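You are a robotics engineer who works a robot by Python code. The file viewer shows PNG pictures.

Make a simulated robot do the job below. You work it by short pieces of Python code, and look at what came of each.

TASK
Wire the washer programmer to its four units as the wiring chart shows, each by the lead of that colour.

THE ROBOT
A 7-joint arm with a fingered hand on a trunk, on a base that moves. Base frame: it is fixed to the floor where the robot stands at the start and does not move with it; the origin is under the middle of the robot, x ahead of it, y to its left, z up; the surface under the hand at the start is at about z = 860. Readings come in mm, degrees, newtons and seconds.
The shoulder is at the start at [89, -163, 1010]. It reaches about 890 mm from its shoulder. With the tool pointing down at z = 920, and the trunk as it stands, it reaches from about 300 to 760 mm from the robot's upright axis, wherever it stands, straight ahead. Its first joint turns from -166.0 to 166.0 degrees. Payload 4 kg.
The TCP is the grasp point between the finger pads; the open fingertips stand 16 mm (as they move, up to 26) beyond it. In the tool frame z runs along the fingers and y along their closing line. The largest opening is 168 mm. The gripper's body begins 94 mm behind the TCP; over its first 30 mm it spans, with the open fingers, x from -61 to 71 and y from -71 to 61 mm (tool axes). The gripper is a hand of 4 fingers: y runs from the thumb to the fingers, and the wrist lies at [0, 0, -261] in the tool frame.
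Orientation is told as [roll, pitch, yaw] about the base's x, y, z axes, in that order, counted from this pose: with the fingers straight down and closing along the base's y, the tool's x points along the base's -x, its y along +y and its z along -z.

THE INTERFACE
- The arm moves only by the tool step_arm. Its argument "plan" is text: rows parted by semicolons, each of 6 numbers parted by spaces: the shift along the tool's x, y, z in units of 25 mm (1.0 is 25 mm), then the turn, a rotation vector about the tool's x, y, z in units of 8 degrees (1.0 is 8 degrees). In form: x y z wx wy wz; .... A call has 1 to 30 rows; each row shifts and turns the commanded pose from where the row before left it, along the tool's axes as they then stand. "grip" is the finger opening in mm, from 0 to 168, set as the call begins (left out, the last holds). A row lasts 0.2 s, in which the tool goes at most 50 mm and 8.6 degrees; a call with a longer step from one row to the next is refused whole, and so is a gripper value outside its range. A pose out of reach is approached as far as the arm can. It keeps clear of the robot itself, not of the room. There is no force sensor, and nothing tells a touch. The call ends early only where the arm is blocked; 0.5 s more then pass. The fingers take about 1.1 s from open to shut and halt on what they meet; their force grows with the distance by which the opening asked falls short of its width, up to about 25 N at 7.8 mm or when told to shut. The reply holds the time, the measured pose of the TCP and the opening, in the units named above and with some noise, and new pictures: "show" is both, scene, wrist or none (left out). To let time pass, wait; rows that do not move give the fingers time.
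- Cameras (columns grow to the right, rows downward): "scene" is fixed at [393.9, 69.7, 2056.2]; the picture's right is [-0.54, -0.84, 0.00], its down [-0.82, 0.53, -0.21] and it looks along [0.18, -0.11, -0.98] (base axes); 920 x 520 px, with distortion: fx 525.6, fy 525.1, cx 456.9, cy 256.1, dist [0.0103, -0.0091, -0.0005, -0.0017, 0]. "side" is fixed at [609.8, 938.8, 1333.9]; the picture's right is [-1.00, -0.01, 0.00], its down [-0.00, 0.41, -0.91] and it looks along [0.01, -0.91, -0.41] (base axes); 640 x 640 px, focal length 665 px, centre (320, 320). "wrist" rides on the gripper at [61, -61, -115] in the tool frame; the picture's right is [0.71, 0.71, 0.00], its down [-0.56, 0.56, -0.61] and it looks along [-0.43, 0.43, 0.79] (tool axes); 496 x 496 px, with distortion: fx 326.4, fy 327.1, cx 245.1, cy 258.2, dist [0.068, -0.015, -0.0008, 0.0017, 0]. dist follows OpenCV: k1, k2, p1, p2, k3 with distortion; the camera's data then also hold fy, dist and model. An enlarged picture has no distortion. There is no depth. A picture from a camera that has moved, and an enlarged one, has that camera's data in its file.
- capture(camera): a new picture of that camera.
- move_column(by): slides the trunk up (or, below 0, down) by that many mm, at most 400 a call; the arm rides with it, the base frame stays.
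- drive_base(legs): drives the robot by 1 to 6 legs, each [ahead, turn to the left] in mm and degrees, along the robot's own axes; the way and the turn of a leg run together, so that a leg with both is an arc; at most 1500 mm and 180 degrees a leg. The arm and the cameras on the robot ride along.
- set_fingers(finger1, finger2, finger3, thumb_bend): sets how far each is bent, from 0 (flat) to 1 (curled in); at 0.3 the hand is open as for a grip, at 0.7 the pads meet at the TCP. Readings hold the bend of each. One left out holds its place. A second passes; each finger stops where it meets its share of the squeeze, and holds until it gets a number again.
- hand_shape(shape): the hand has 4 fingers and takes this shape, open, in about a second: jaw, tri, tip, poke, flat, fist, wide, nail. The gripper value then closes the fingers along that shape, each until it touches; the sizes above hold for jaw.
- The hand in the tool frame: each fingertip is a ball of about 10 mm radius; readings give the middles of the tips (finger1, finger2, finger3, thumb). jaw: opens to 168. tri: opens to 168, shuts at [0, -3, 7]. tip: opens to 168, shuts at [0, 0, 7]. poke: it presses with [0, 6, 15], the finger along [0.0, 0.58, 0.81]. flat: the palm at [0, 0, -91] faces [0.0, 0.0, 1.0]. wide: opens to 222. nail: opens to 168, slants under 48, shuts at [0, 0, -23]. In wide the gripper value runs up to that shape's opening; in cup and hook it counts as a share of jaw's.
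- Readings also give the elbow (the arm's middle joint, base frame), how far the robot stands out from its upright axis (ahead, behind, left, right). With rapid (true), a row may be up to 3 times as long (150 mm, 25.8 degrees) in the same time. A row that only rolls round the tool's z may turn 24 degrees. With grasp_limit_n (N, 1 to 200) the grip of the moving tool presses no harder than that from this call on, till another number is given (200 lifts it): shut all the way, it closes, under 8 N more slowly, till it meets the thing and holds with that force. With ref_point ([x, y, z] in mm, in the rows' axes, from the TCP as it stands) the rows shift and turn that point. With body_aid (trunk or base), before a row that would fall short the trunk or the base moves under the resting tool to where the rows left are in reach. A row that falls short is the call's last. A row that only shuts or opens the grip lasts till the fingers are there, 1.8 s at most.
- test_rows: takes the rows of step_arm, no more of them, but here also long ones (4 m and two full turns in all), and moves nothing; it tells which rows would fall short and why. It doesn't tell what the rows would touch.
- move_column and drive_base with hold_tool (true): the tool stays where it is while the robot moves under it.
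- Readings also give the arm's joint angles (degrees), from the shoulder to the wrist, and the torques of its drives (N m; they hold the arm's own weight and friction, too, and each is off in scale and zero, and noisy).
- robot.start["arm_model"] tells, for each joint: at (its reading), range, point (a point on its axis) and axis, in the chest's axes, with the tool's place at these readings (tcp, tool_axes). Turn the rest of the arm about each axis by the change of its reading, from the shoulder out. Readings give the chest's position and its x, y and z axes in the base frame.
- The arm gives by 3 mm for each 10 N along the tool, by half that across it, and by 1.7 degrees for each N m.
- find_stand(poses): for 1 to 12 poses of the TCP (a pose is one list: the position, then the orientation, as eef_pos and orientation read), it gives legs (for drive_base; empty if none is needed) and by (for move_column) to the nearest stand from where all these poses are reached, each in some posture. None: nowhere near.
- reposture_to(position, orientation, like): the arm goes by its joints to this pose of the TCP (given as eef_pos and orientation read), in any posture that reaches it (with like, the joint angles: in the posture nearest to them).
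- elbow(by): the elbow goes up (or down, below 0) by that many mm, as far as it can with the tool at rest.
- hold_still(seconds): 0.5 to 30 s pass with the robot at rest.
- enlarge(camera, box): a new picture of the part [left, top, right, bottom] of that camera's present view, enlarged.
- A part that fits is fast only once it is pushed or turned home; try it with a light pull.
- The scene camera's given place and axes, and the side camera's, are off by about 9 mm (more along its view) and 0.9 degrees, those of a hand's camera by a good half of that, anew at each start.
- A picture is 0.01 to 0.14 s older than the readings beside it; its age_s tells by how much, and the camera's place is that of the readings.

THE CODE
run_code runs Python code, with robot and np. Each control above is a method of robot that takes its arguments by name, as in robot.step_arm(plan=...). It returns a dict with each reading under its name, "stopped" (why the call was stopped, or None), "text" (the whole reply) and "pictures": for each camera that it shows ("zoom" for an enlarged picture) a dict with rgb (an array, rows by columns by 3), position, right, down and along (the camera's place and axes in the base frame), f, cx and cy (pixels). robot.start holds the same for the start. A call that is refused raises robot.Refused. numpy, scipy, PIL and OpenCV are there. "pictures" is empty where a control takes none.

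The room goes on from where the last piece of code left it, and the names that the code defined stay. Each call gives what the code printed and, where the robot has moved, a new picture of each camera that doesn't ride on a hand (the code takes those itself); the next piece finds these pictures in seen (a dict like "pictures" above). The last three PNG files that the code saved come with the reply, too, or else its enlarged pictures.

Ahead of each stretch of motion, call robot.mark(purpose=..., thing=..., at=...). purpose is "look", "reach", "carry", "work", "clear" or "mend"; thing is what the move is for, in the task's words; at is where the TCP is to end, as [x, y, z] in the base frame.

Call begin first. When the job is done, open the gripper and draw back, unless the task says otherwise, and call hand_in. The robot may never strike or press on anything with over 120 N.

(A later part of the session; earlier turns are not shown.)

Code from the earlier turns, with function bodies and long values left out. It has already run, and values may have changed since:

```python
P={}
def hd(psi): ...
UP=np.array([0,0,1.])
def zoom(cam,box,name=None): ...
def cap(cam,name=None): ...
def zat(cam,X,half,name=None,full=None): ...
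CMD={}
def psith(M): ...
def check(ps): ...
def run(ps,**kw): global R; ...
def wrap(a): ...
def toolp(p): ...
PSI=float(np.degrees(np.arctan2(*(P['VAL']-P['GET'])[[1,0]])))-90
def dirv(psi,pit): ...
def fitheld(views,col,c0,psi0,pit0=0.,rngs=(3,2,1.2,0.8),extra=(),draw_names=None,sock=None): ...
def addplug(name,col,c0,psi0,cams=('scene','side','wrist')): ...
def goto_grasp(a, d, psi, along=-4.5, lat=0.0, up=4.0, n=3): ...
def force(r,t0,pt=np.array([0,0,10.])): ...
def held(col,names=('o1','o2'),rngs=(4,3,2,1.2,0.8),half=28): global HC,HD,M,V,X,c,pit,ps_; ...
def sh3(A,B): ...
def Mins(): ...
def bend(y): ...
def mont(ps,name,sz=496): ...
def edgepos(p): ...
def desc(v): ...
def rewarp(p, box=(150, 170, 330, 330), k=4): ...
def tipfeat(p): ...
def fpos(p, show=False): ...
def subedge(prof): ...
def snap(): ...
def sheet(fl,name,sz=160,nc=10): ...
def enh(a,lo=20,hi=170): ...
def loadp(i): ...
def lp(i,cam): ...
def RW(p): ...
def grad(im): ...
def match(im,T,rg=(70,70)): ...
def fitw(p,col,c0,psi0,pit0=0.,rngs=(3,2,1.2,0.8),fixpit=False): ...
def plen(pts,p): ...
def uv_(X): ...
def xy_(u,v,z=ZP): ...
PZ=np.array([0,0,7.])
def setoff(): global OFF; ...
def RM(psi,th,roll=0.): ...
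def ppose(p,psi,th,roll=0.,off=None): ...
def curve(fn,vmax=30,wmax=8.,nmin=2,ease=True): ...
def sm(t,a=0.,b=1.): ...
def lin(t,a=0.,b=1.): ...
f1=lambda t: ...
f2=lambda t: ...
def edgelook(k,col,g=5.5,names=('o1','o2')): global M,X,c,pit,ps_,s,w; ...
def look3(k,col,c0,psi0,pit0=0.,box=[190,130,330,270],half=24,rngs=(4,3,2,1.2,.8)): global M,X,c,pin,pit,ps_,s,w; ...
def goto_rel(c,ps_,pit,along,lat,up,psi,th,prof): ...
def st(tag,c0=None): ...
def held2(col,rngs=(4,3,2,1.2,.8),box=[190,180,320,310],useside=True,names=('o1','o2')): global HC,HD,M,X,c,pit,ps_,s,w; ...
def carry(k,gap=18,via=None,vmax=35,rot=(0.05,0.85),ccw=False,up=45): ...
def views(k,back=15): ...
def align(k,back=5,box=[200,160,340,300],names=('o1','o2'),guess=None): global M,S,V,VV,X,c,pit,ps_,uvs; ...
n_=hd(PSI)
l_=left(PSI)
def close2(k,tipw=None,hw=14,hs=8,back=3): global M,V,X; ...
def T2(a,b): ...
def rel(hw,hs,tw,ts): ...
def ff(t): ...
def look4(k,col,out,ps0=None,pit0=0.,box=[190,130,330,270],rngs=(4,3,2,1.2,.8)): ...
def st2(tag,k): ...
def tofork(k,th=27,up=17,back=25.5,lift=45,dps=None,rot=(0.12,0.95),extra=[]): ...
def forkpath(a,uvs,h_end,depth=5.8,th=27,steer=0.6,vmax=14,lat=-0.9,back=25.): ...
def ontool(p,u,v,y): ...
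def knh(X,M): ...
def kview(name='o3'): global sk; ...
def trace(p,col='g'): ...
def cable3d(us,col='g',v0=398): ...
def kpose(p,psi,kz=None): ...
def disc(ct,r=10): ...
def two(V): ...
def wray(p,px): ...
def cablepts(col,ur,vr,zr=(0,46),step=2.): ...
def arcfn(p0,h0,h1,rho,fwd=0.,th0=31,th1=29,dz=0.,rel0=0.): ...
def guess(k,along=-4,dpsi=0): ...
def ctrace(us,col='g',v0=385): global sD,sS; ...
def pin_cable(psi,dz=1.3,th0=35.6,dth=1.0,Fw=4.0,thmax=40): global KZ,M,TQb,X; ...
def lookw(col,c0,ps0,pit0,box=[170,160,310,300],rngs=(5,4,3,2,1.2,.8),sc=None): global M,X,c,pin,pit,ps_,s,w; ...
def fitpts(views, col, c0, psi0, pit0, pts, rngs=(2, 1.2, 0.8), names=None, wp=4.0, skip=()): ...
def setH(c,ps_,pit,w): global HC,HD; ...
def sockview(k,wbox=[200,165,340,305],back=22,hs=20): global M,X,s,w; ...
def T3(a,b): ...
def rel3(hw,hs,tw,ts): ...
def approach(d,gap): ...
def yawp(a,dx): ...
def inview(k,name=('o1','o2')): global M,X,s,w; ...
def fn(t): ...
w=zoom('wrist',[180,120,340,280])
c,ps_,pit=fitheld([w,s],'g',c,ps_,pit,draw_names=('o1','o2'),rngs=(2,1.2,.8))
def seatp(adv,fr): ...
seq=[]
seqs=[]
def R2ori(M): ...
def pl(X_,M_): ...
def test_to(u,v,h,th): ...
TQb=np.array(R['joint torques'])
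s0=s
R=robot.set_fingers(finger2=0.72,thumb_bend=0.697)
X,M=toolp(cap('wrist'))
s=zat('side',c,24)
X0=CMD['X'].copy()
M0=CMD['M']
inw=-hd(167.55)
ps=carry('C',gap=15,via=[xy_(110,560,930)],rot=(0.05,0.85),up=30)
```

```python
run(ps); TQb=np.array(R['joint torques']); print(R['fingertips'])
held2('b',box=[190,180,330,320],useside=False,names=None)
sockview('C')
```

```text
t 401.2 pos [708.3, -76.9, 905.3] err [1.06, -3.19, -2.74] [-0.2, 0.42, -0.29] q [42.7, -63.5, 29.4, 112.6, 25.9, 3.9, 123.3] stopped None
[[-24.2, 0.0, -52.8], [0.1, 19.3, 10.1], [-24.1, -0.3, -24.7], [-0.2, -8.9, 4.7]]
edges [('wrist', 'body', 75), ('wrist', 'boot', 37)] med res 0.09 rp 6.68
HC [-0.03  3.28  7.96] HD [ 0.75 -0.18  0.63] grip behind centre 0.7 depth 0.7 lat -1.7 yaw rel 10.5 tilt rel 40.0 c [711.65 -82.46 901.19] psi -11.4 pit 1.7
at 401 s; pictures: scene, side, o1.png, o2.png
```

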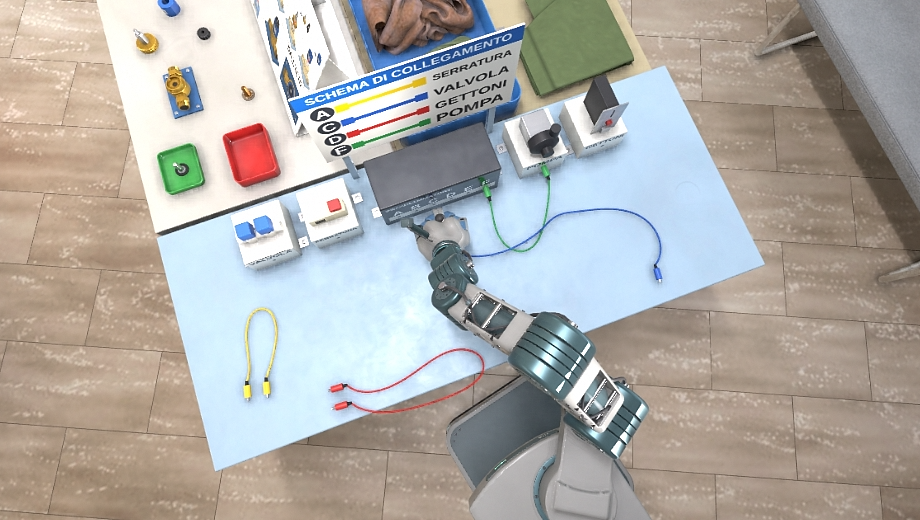

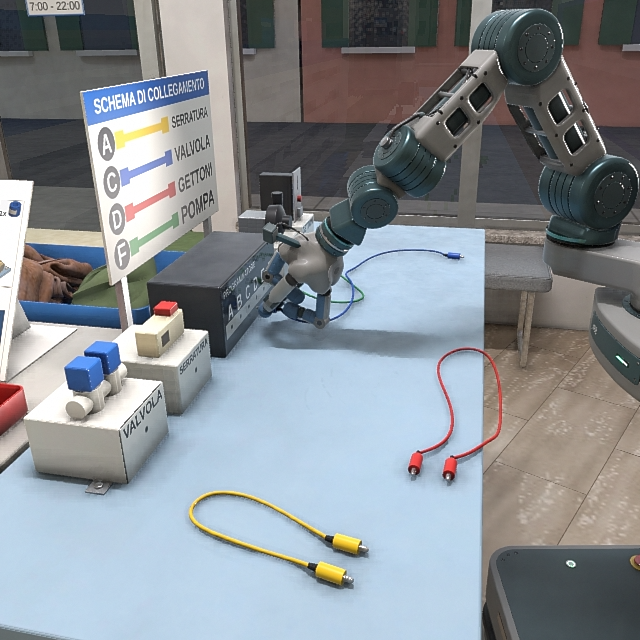

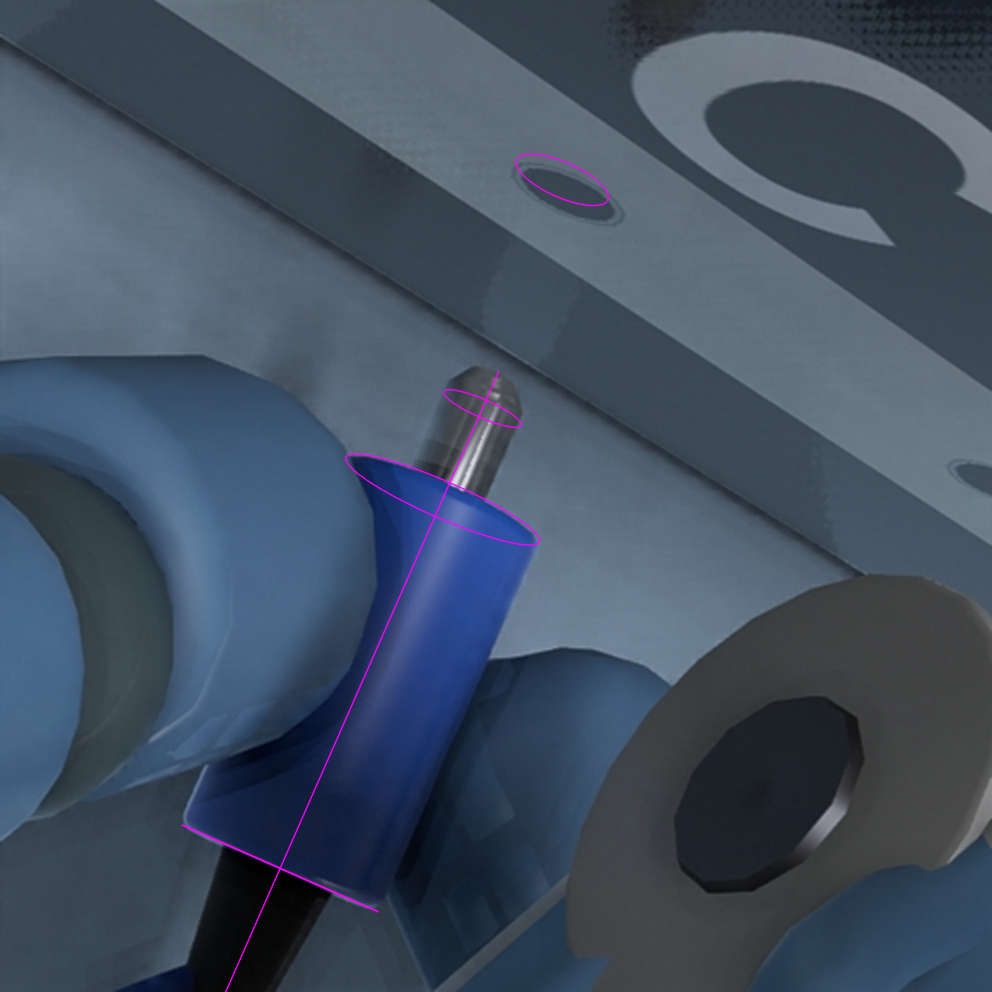

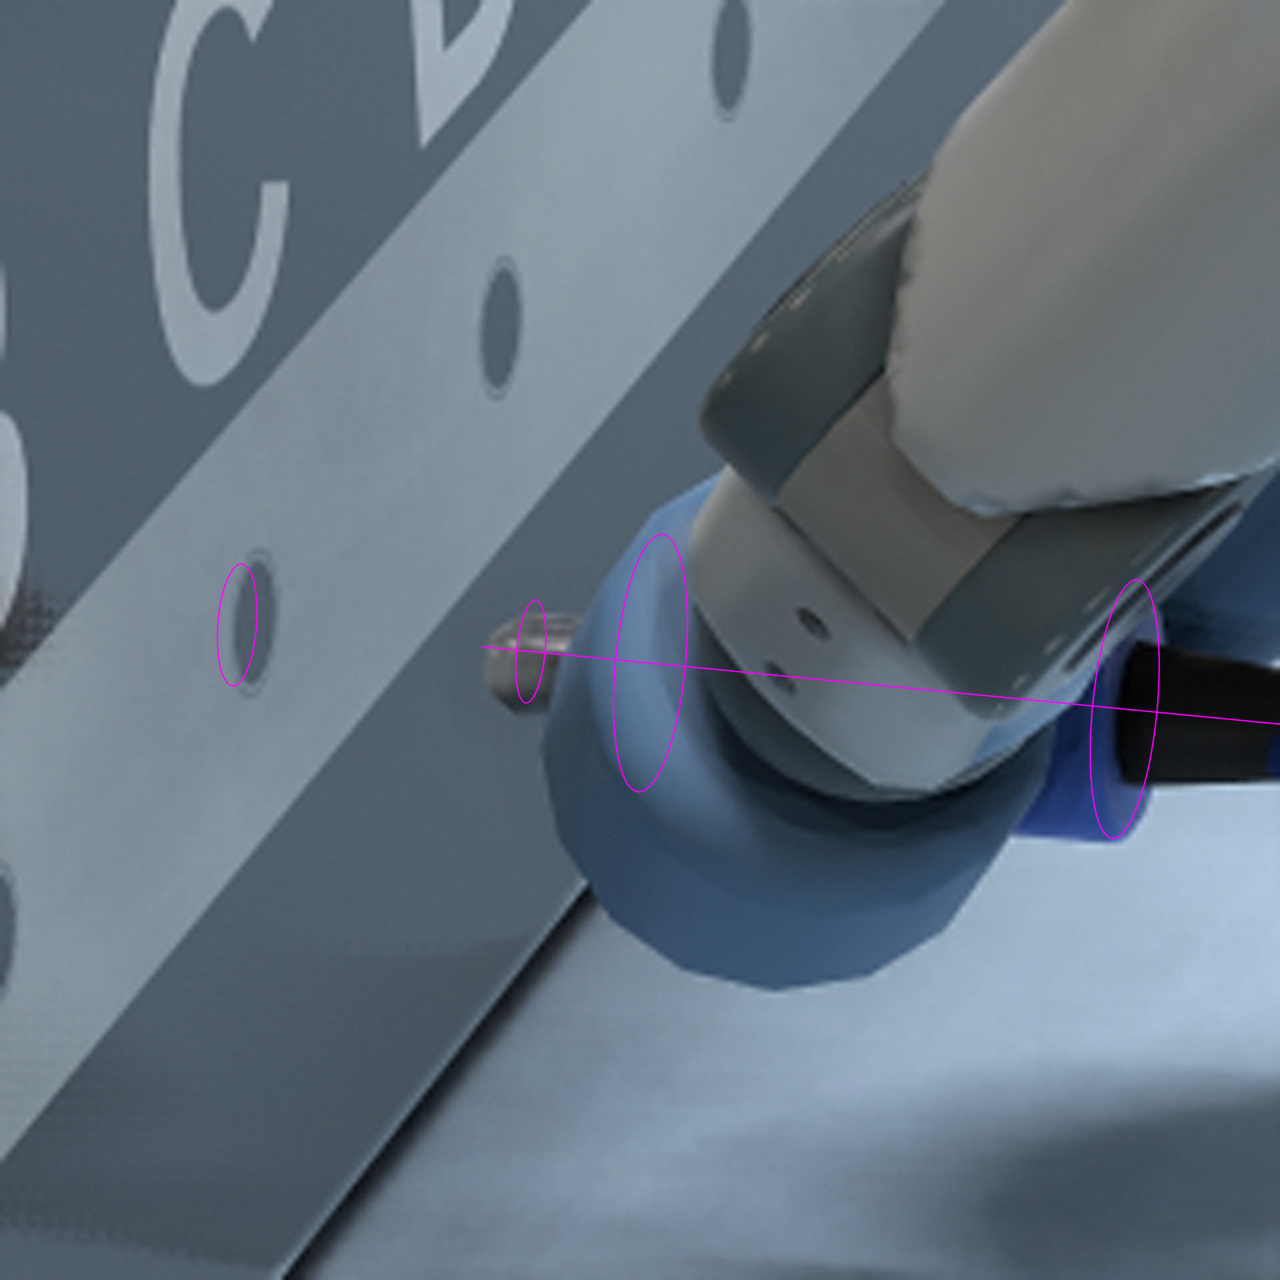

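```python
d=rel3((569,193),(255,622),(497,372),(488,660))
c2,p2,t2=fitpts([w,s],'b',c,ps_,pit,[(0,22,(497,372)),(1,22,(488,660)),(1,-12.8,(1122,714))],skip=(1,))
robot.mark(purpose='work',thing='blue plug into programmer socket C',at=(CMD['X']+n_*20).round().tolist())
approach(d,3.0)
sockview('C',wbox=[220,180,320,280],back=12,hs=14)
```

```text
tip-hole along -12.17 left -1.42 up -1.80 [0.13 0.17] [745.27 -88.5  902.7 ]
rp 6.70 side shift -0.1 psi -12.1 pit 0.5
t 402.3 pos [718.1, -76.5, 906.7] err [1.6, -2.2, -3.14] [-0.17, 0.3, -0.13] q [42.3, -62.3, 30.3, 110.8, 25.5, 4.4, 122.3] stopped None
at 402 s; pictures: scene, side, o1.png, o2.png
```

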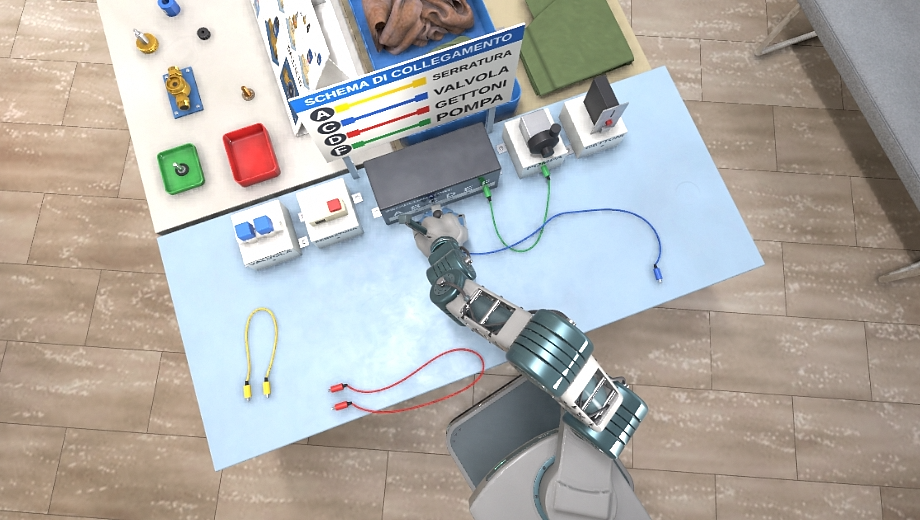

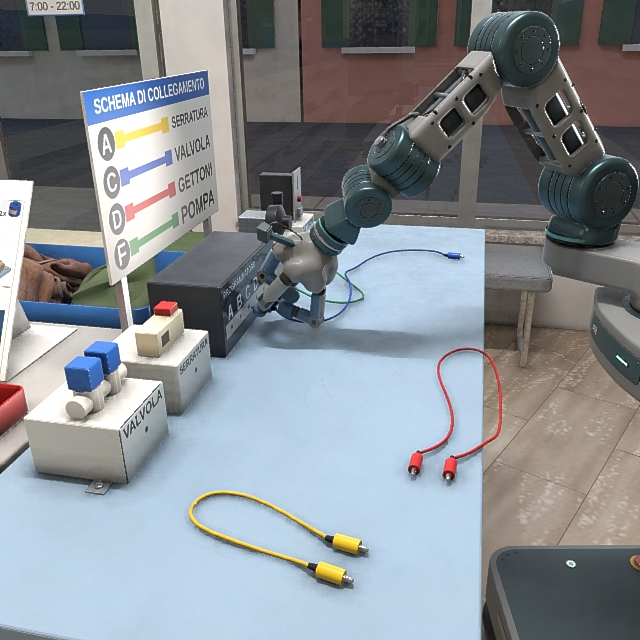

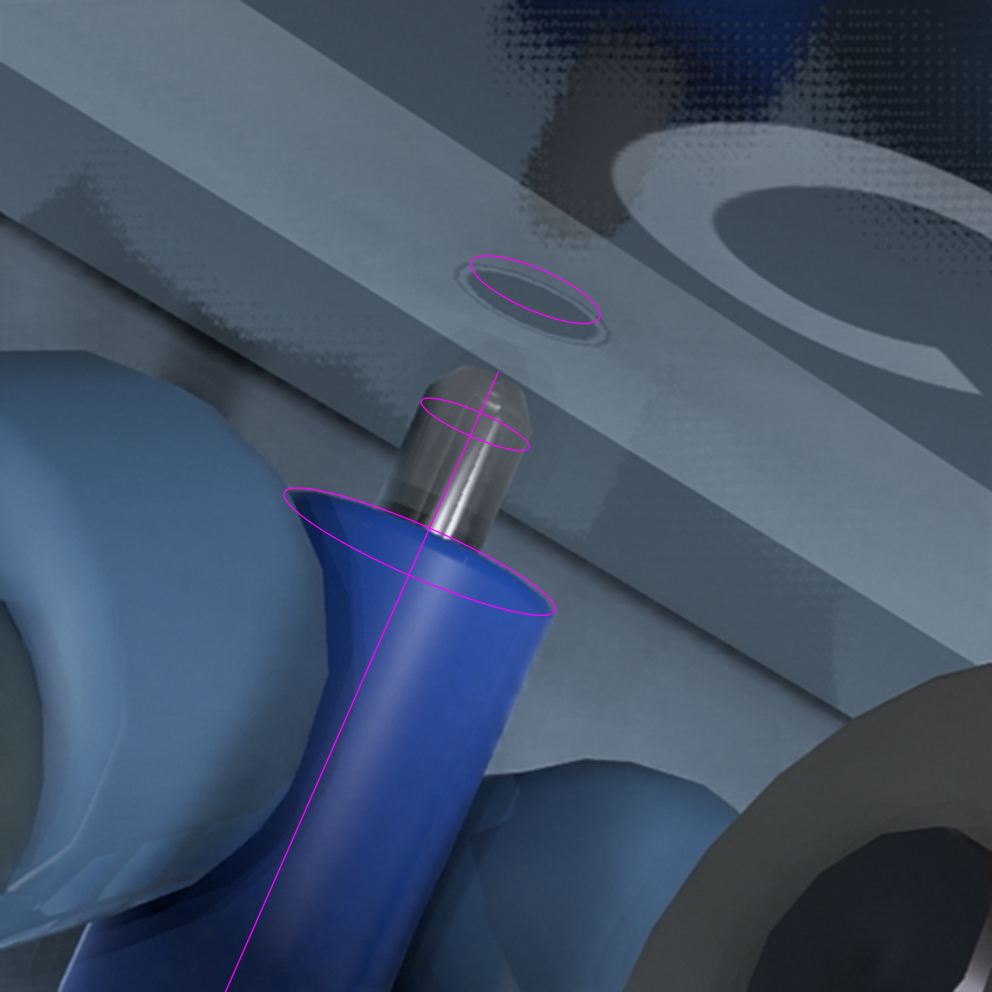

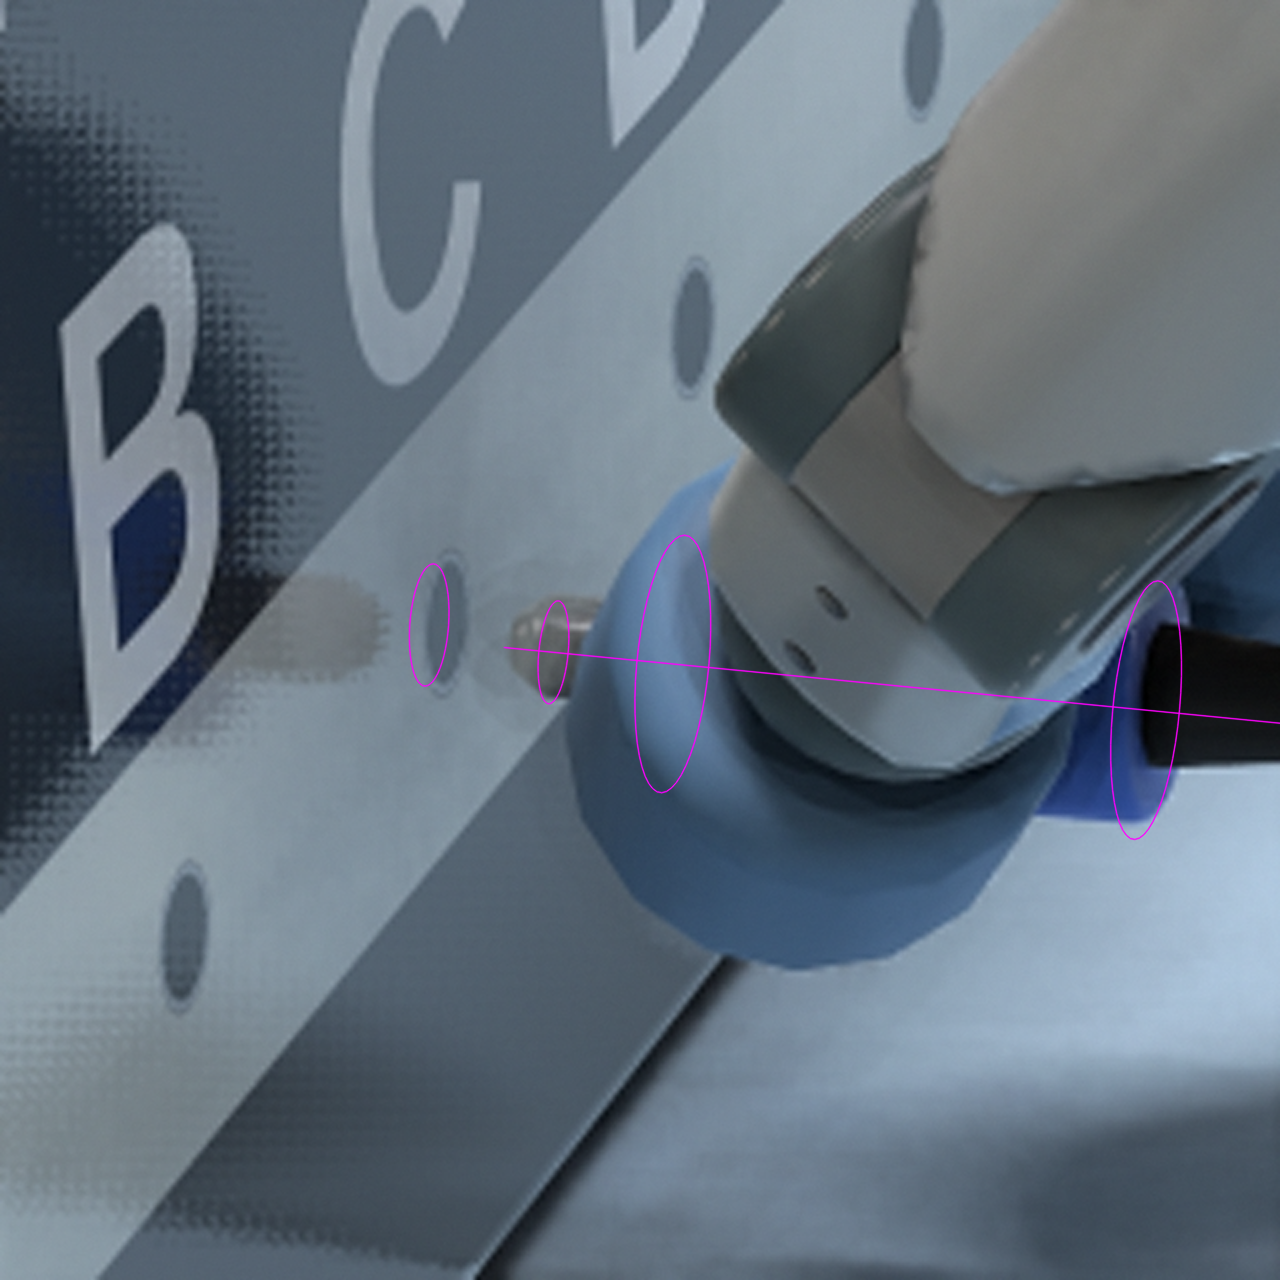

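```python
d=rel3((532,304),(447,623),(496,375),(512,641))
P['C']=np.array([745.3,-88.5,902.7])
TQb=np.array(R['joint torques'])
lat=-(d-(d@n_)*n_); gap=-d@n_; X0=CMD['X'].copy(); M0=CMD['M']; print(lat,gap)
run([(X0+lat+n_*1.0,M0),(X0+lat+n_*(gap+1.5),M0),(X0+lat+n_*(gap+4),M0),(X0+lat+n_*(gap+6.5),M0)])
st2('in','C'); mont(seq[-1:],'o1',900); mont(seqs[-1:],'o2',900)
```

```text
tip-hole along -3.47 left -0.22 up -0.85 [0.13 0.11] [745.16 -87.62 903.  ]
[0.05 0.21 0.85] 3.4662042729805984
t 403.4 pos [725.9, -79.1, 907.3] err [-0.38, -2.87, -3.39] [-0.09, 0.49, -0.22] q [41.9, -60.8, 31.1, 108.7, 24.9, 5.2, 121.1] stopped None
in 403.4 pinch rel socket -16.9 3.7 0.2 [0.1, 19.3, 10.1] [-0.2, -8.9, 4.7] [-6.   0.3  0.6]
at 403 s; pictures: scene, side, o1.png, o2.png
```

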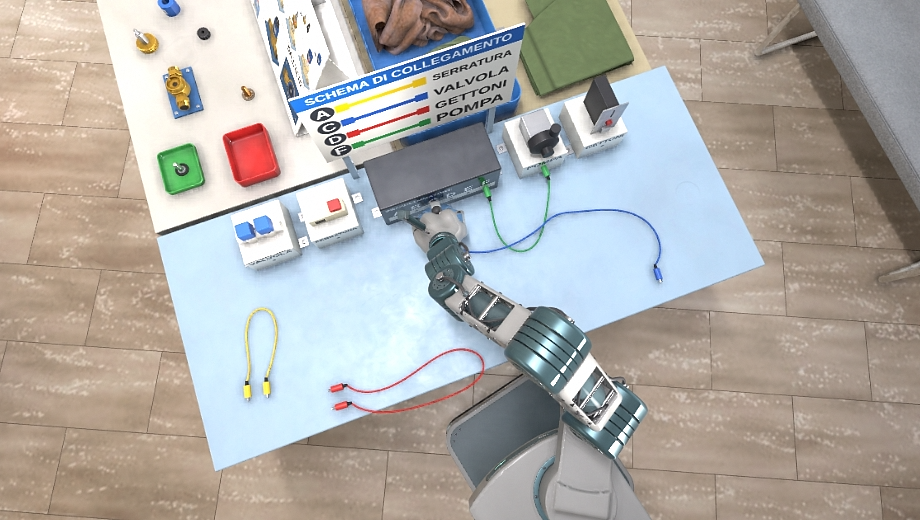

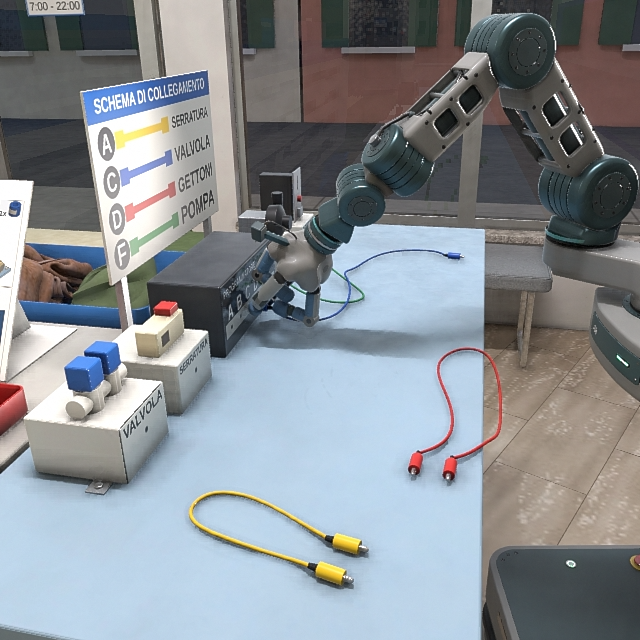

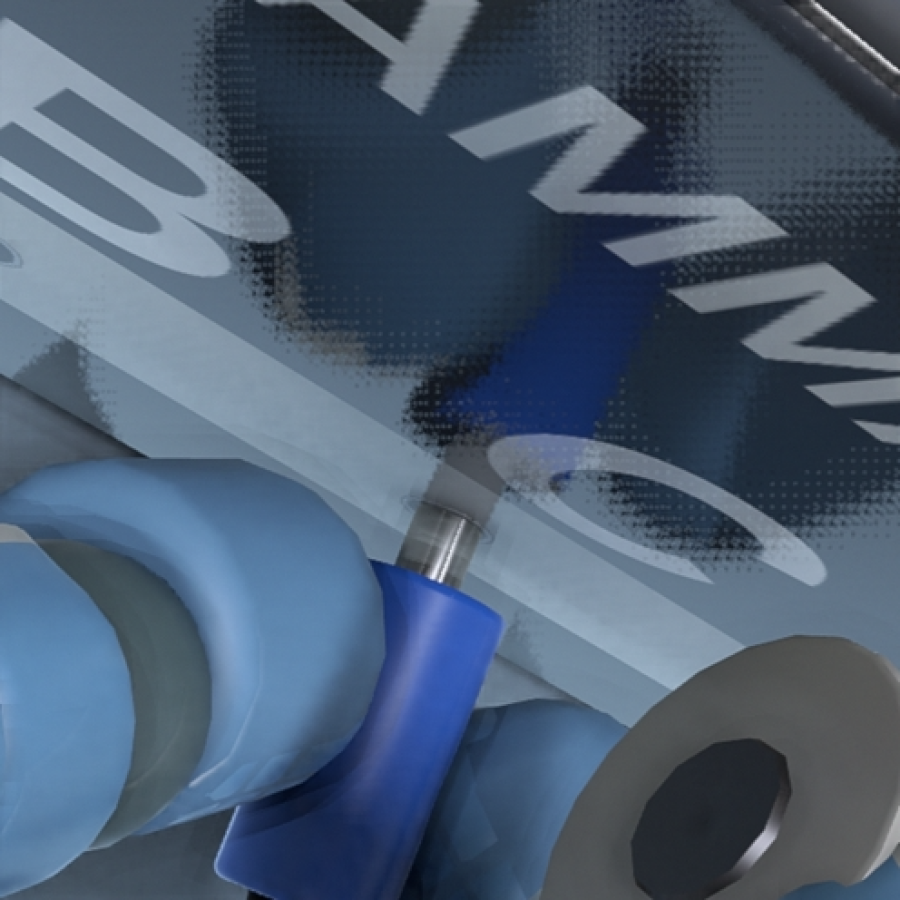

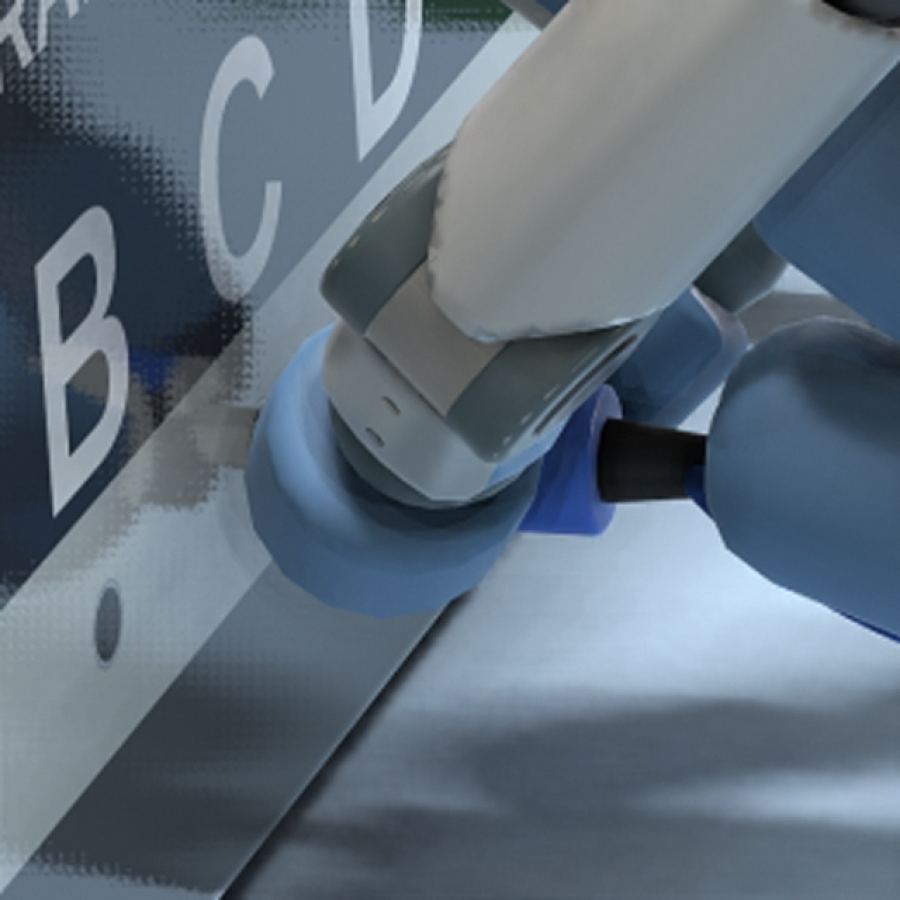

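```python
X0=CMD['X'].copy(); M0=CMD['M']
run([(X0+n_*2,M0),(X0+n_*4.2-UP*.2,M0)])
st2('in','C'); mont(seq[-2:],'o1',800); mont(seqs[-2:],'o2',800)
```

```text
t 404.1 pos [727.7, -79.9, 907.0] err [-2.68, -2.77, -3.49] [-0.1, 0.49, -0.12] q [41.6, -60.2, 31.7, 107.9, 24.7, 5.4, 120.7] stopped None
in 404.1 pinch rel socket -13.3 3.2 0.4 [0.1, 19.3, 10.1] [-0.1, -7.7, 5.3] [-7.7  0.7  2.2]
at 404 s; pictures: scene, side, o1.png, o2.png
```

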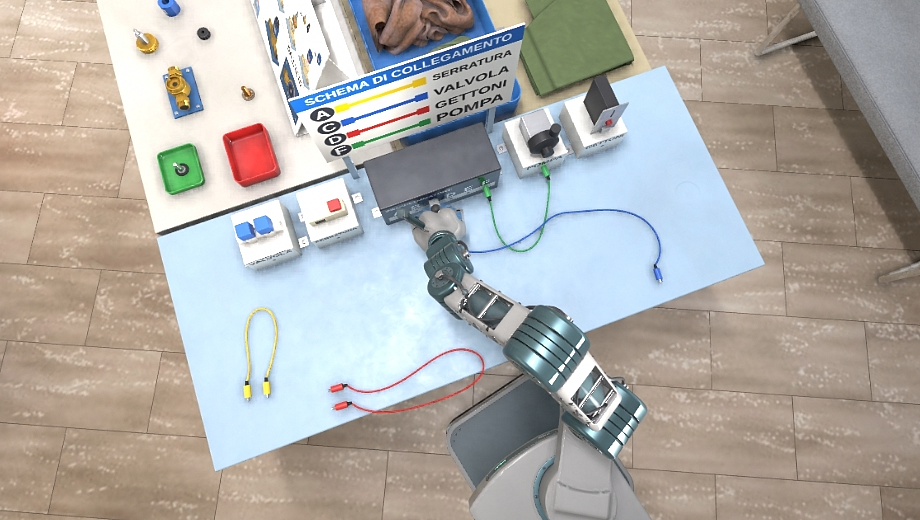

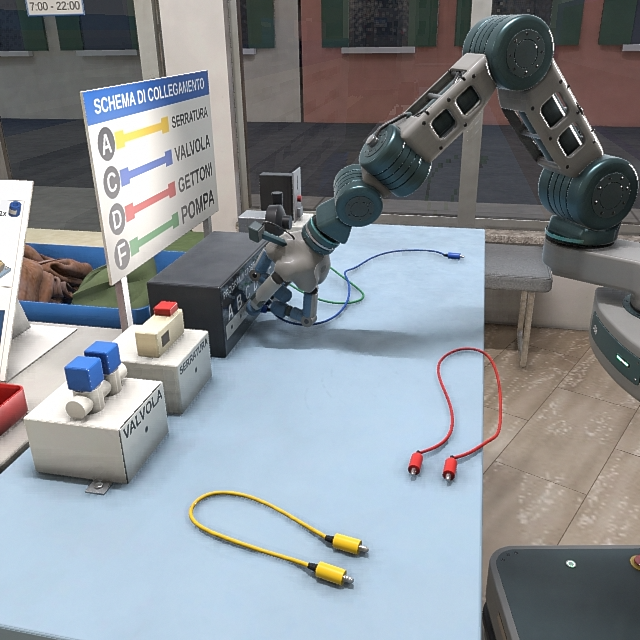

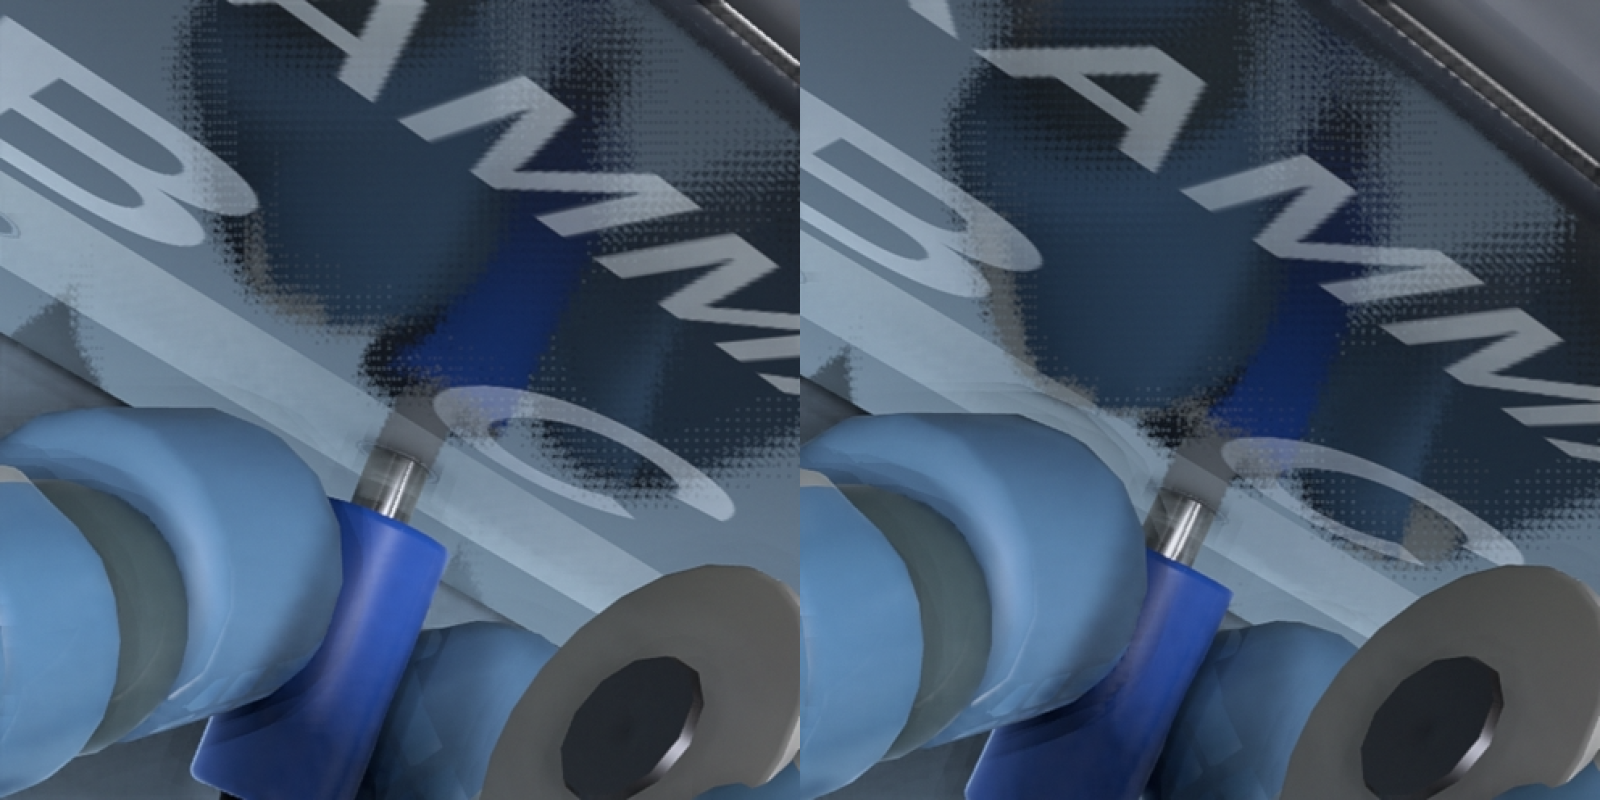

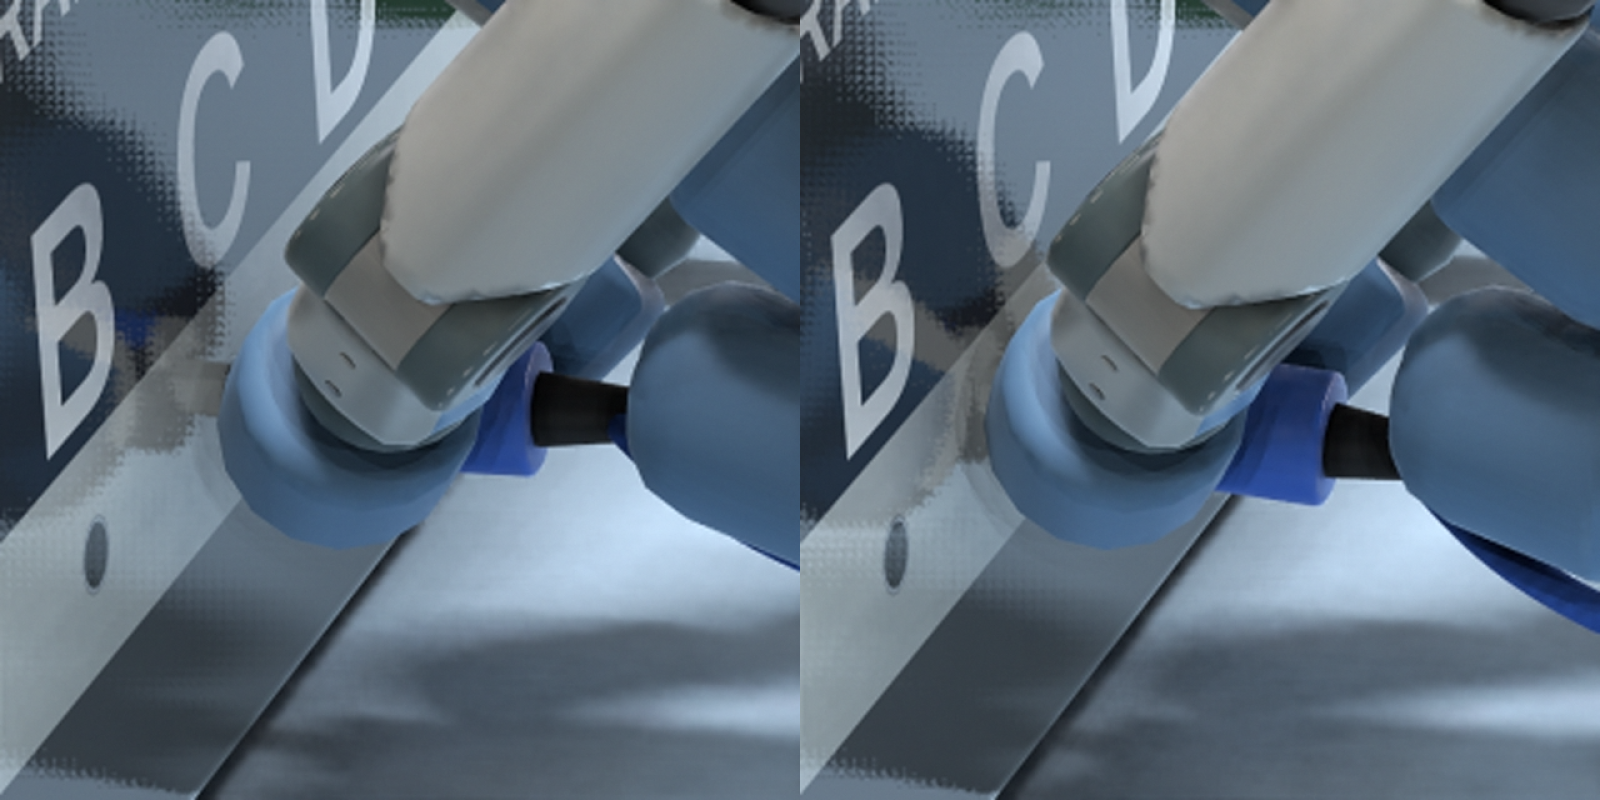

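```python
w=zoom('wrist',[205,205,315,315]); X,M=toolp(w); s=zat('side',P['C']-n_*20,18)
c,ps_,pit=fitheld([w,s],'b',P['C']-n_*18-UP*1.5,PSI,6,draw_names=('o1','o2'),rngs=(3,2,1.2,.8),sock=P['C'])
d=c+dirv(ps_,pit)*22-P['C']; print(ps_,pit,'tip rel',d@n_,d@l_,d[2])
```

```text
edges [('wrist', 'body', 58), ('wrist', 'boot', 19), ('side', 'body', 22), ('side', 'boot', 26)] med res 0.076 rp 6.67
-10.617370034081004 5.89545052035127 tip rel 3.9101752451689578 0.1756581214568216 0.1935240488240879
at 404 s; pictures: o1.png, o2.png
```

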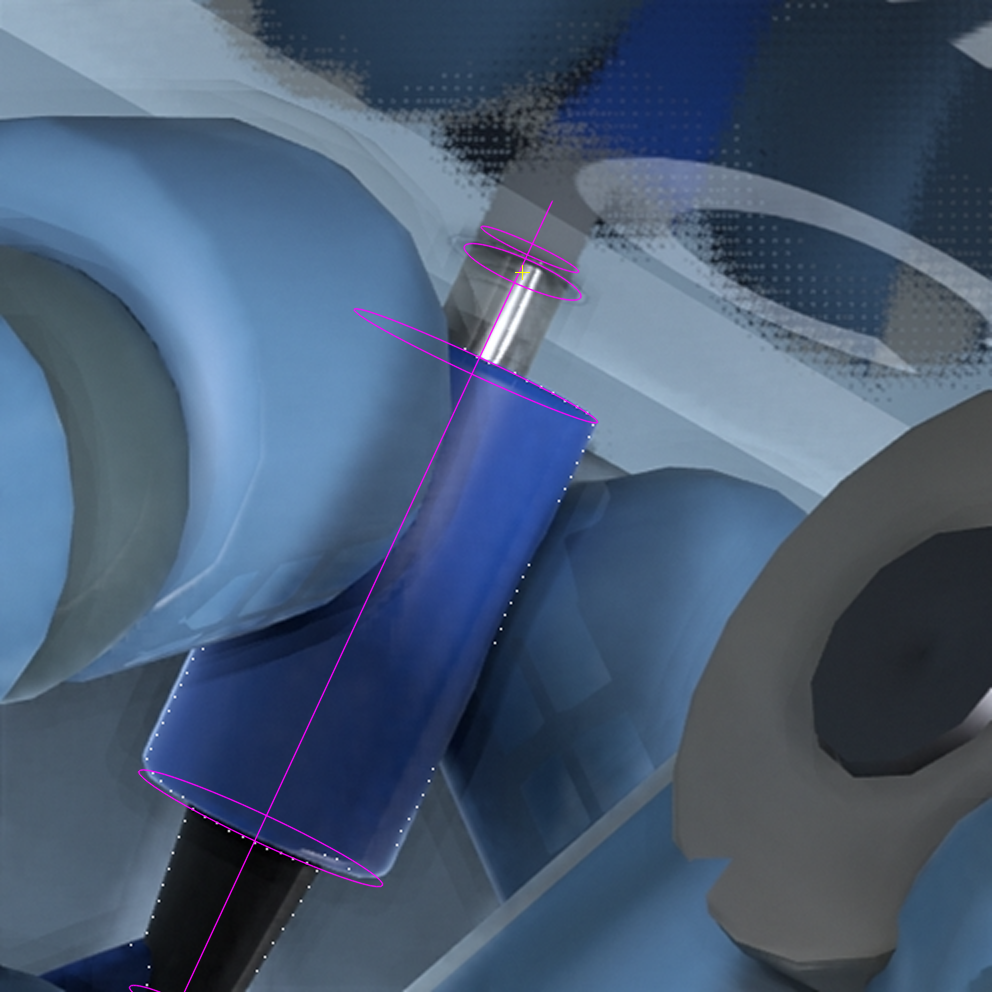

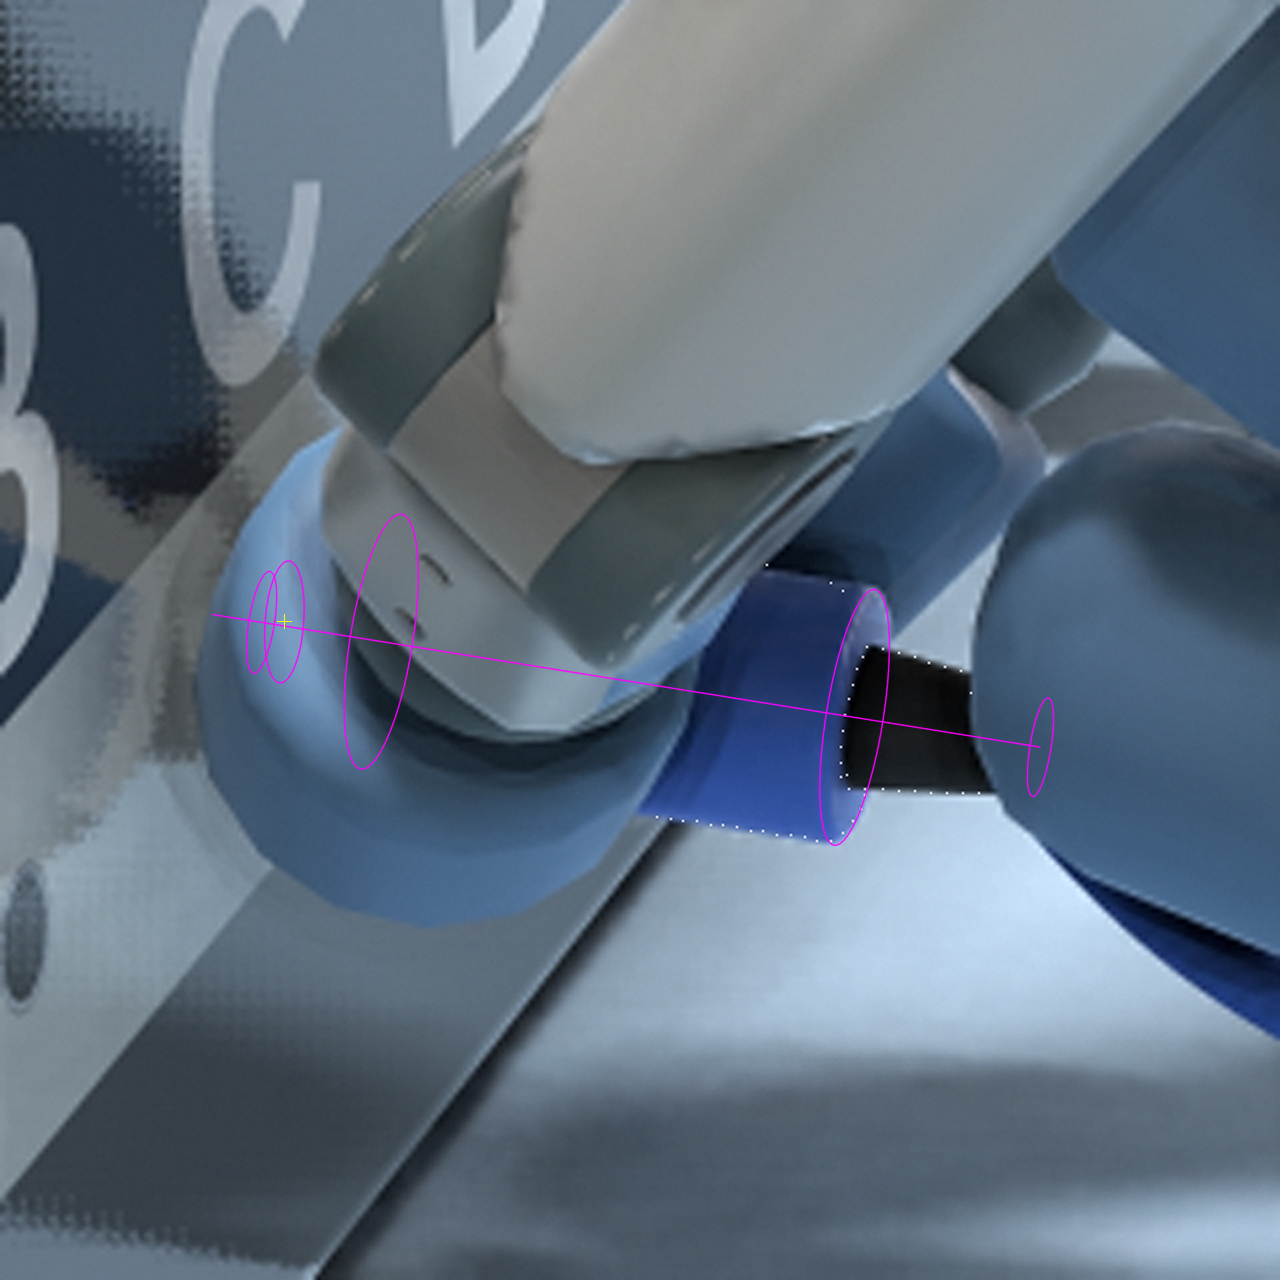

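```python
R=robot.set_fingers(finger2=bend(24),thumb_bend=bend(18)); 
st2('open','C'); 
w=zoom('wrist',[205,205,325,325]); X,M=toolp(w); s=zat('side',P['C']-n_*20,18)
c,ps_,pit=fitheld([w,s],'b',c,ps_,pit,draw_names=('o1','o2'),rngs=(3,2,1.2,.8),sock=P['C'])
d=c+dirv(ps_,pit)*22-P['C']; print(ps_,pit,'tip rel',d@n_,d@l_,d[2])
```

```text
open 405.4 pinch rel socket -12.3 3.2 0.1 [0.6, 22.3, 8.1] [-0.1, -16.2, 6.8] [-6.3 -1.6  1.8]
edges [('wrist', 'body', 104), ('wrist', 'boot', 36), ('side', 'body', 36), ('side', 'boot', 16)] med res 0.084 rp 6.59
-11.402017996280064 5.351644292617489 tip rel 4.366836992884939 1.5627580251982636 0.7697983001265811
at 405 s; pictures: scene, side, o1.png, o2.png
```

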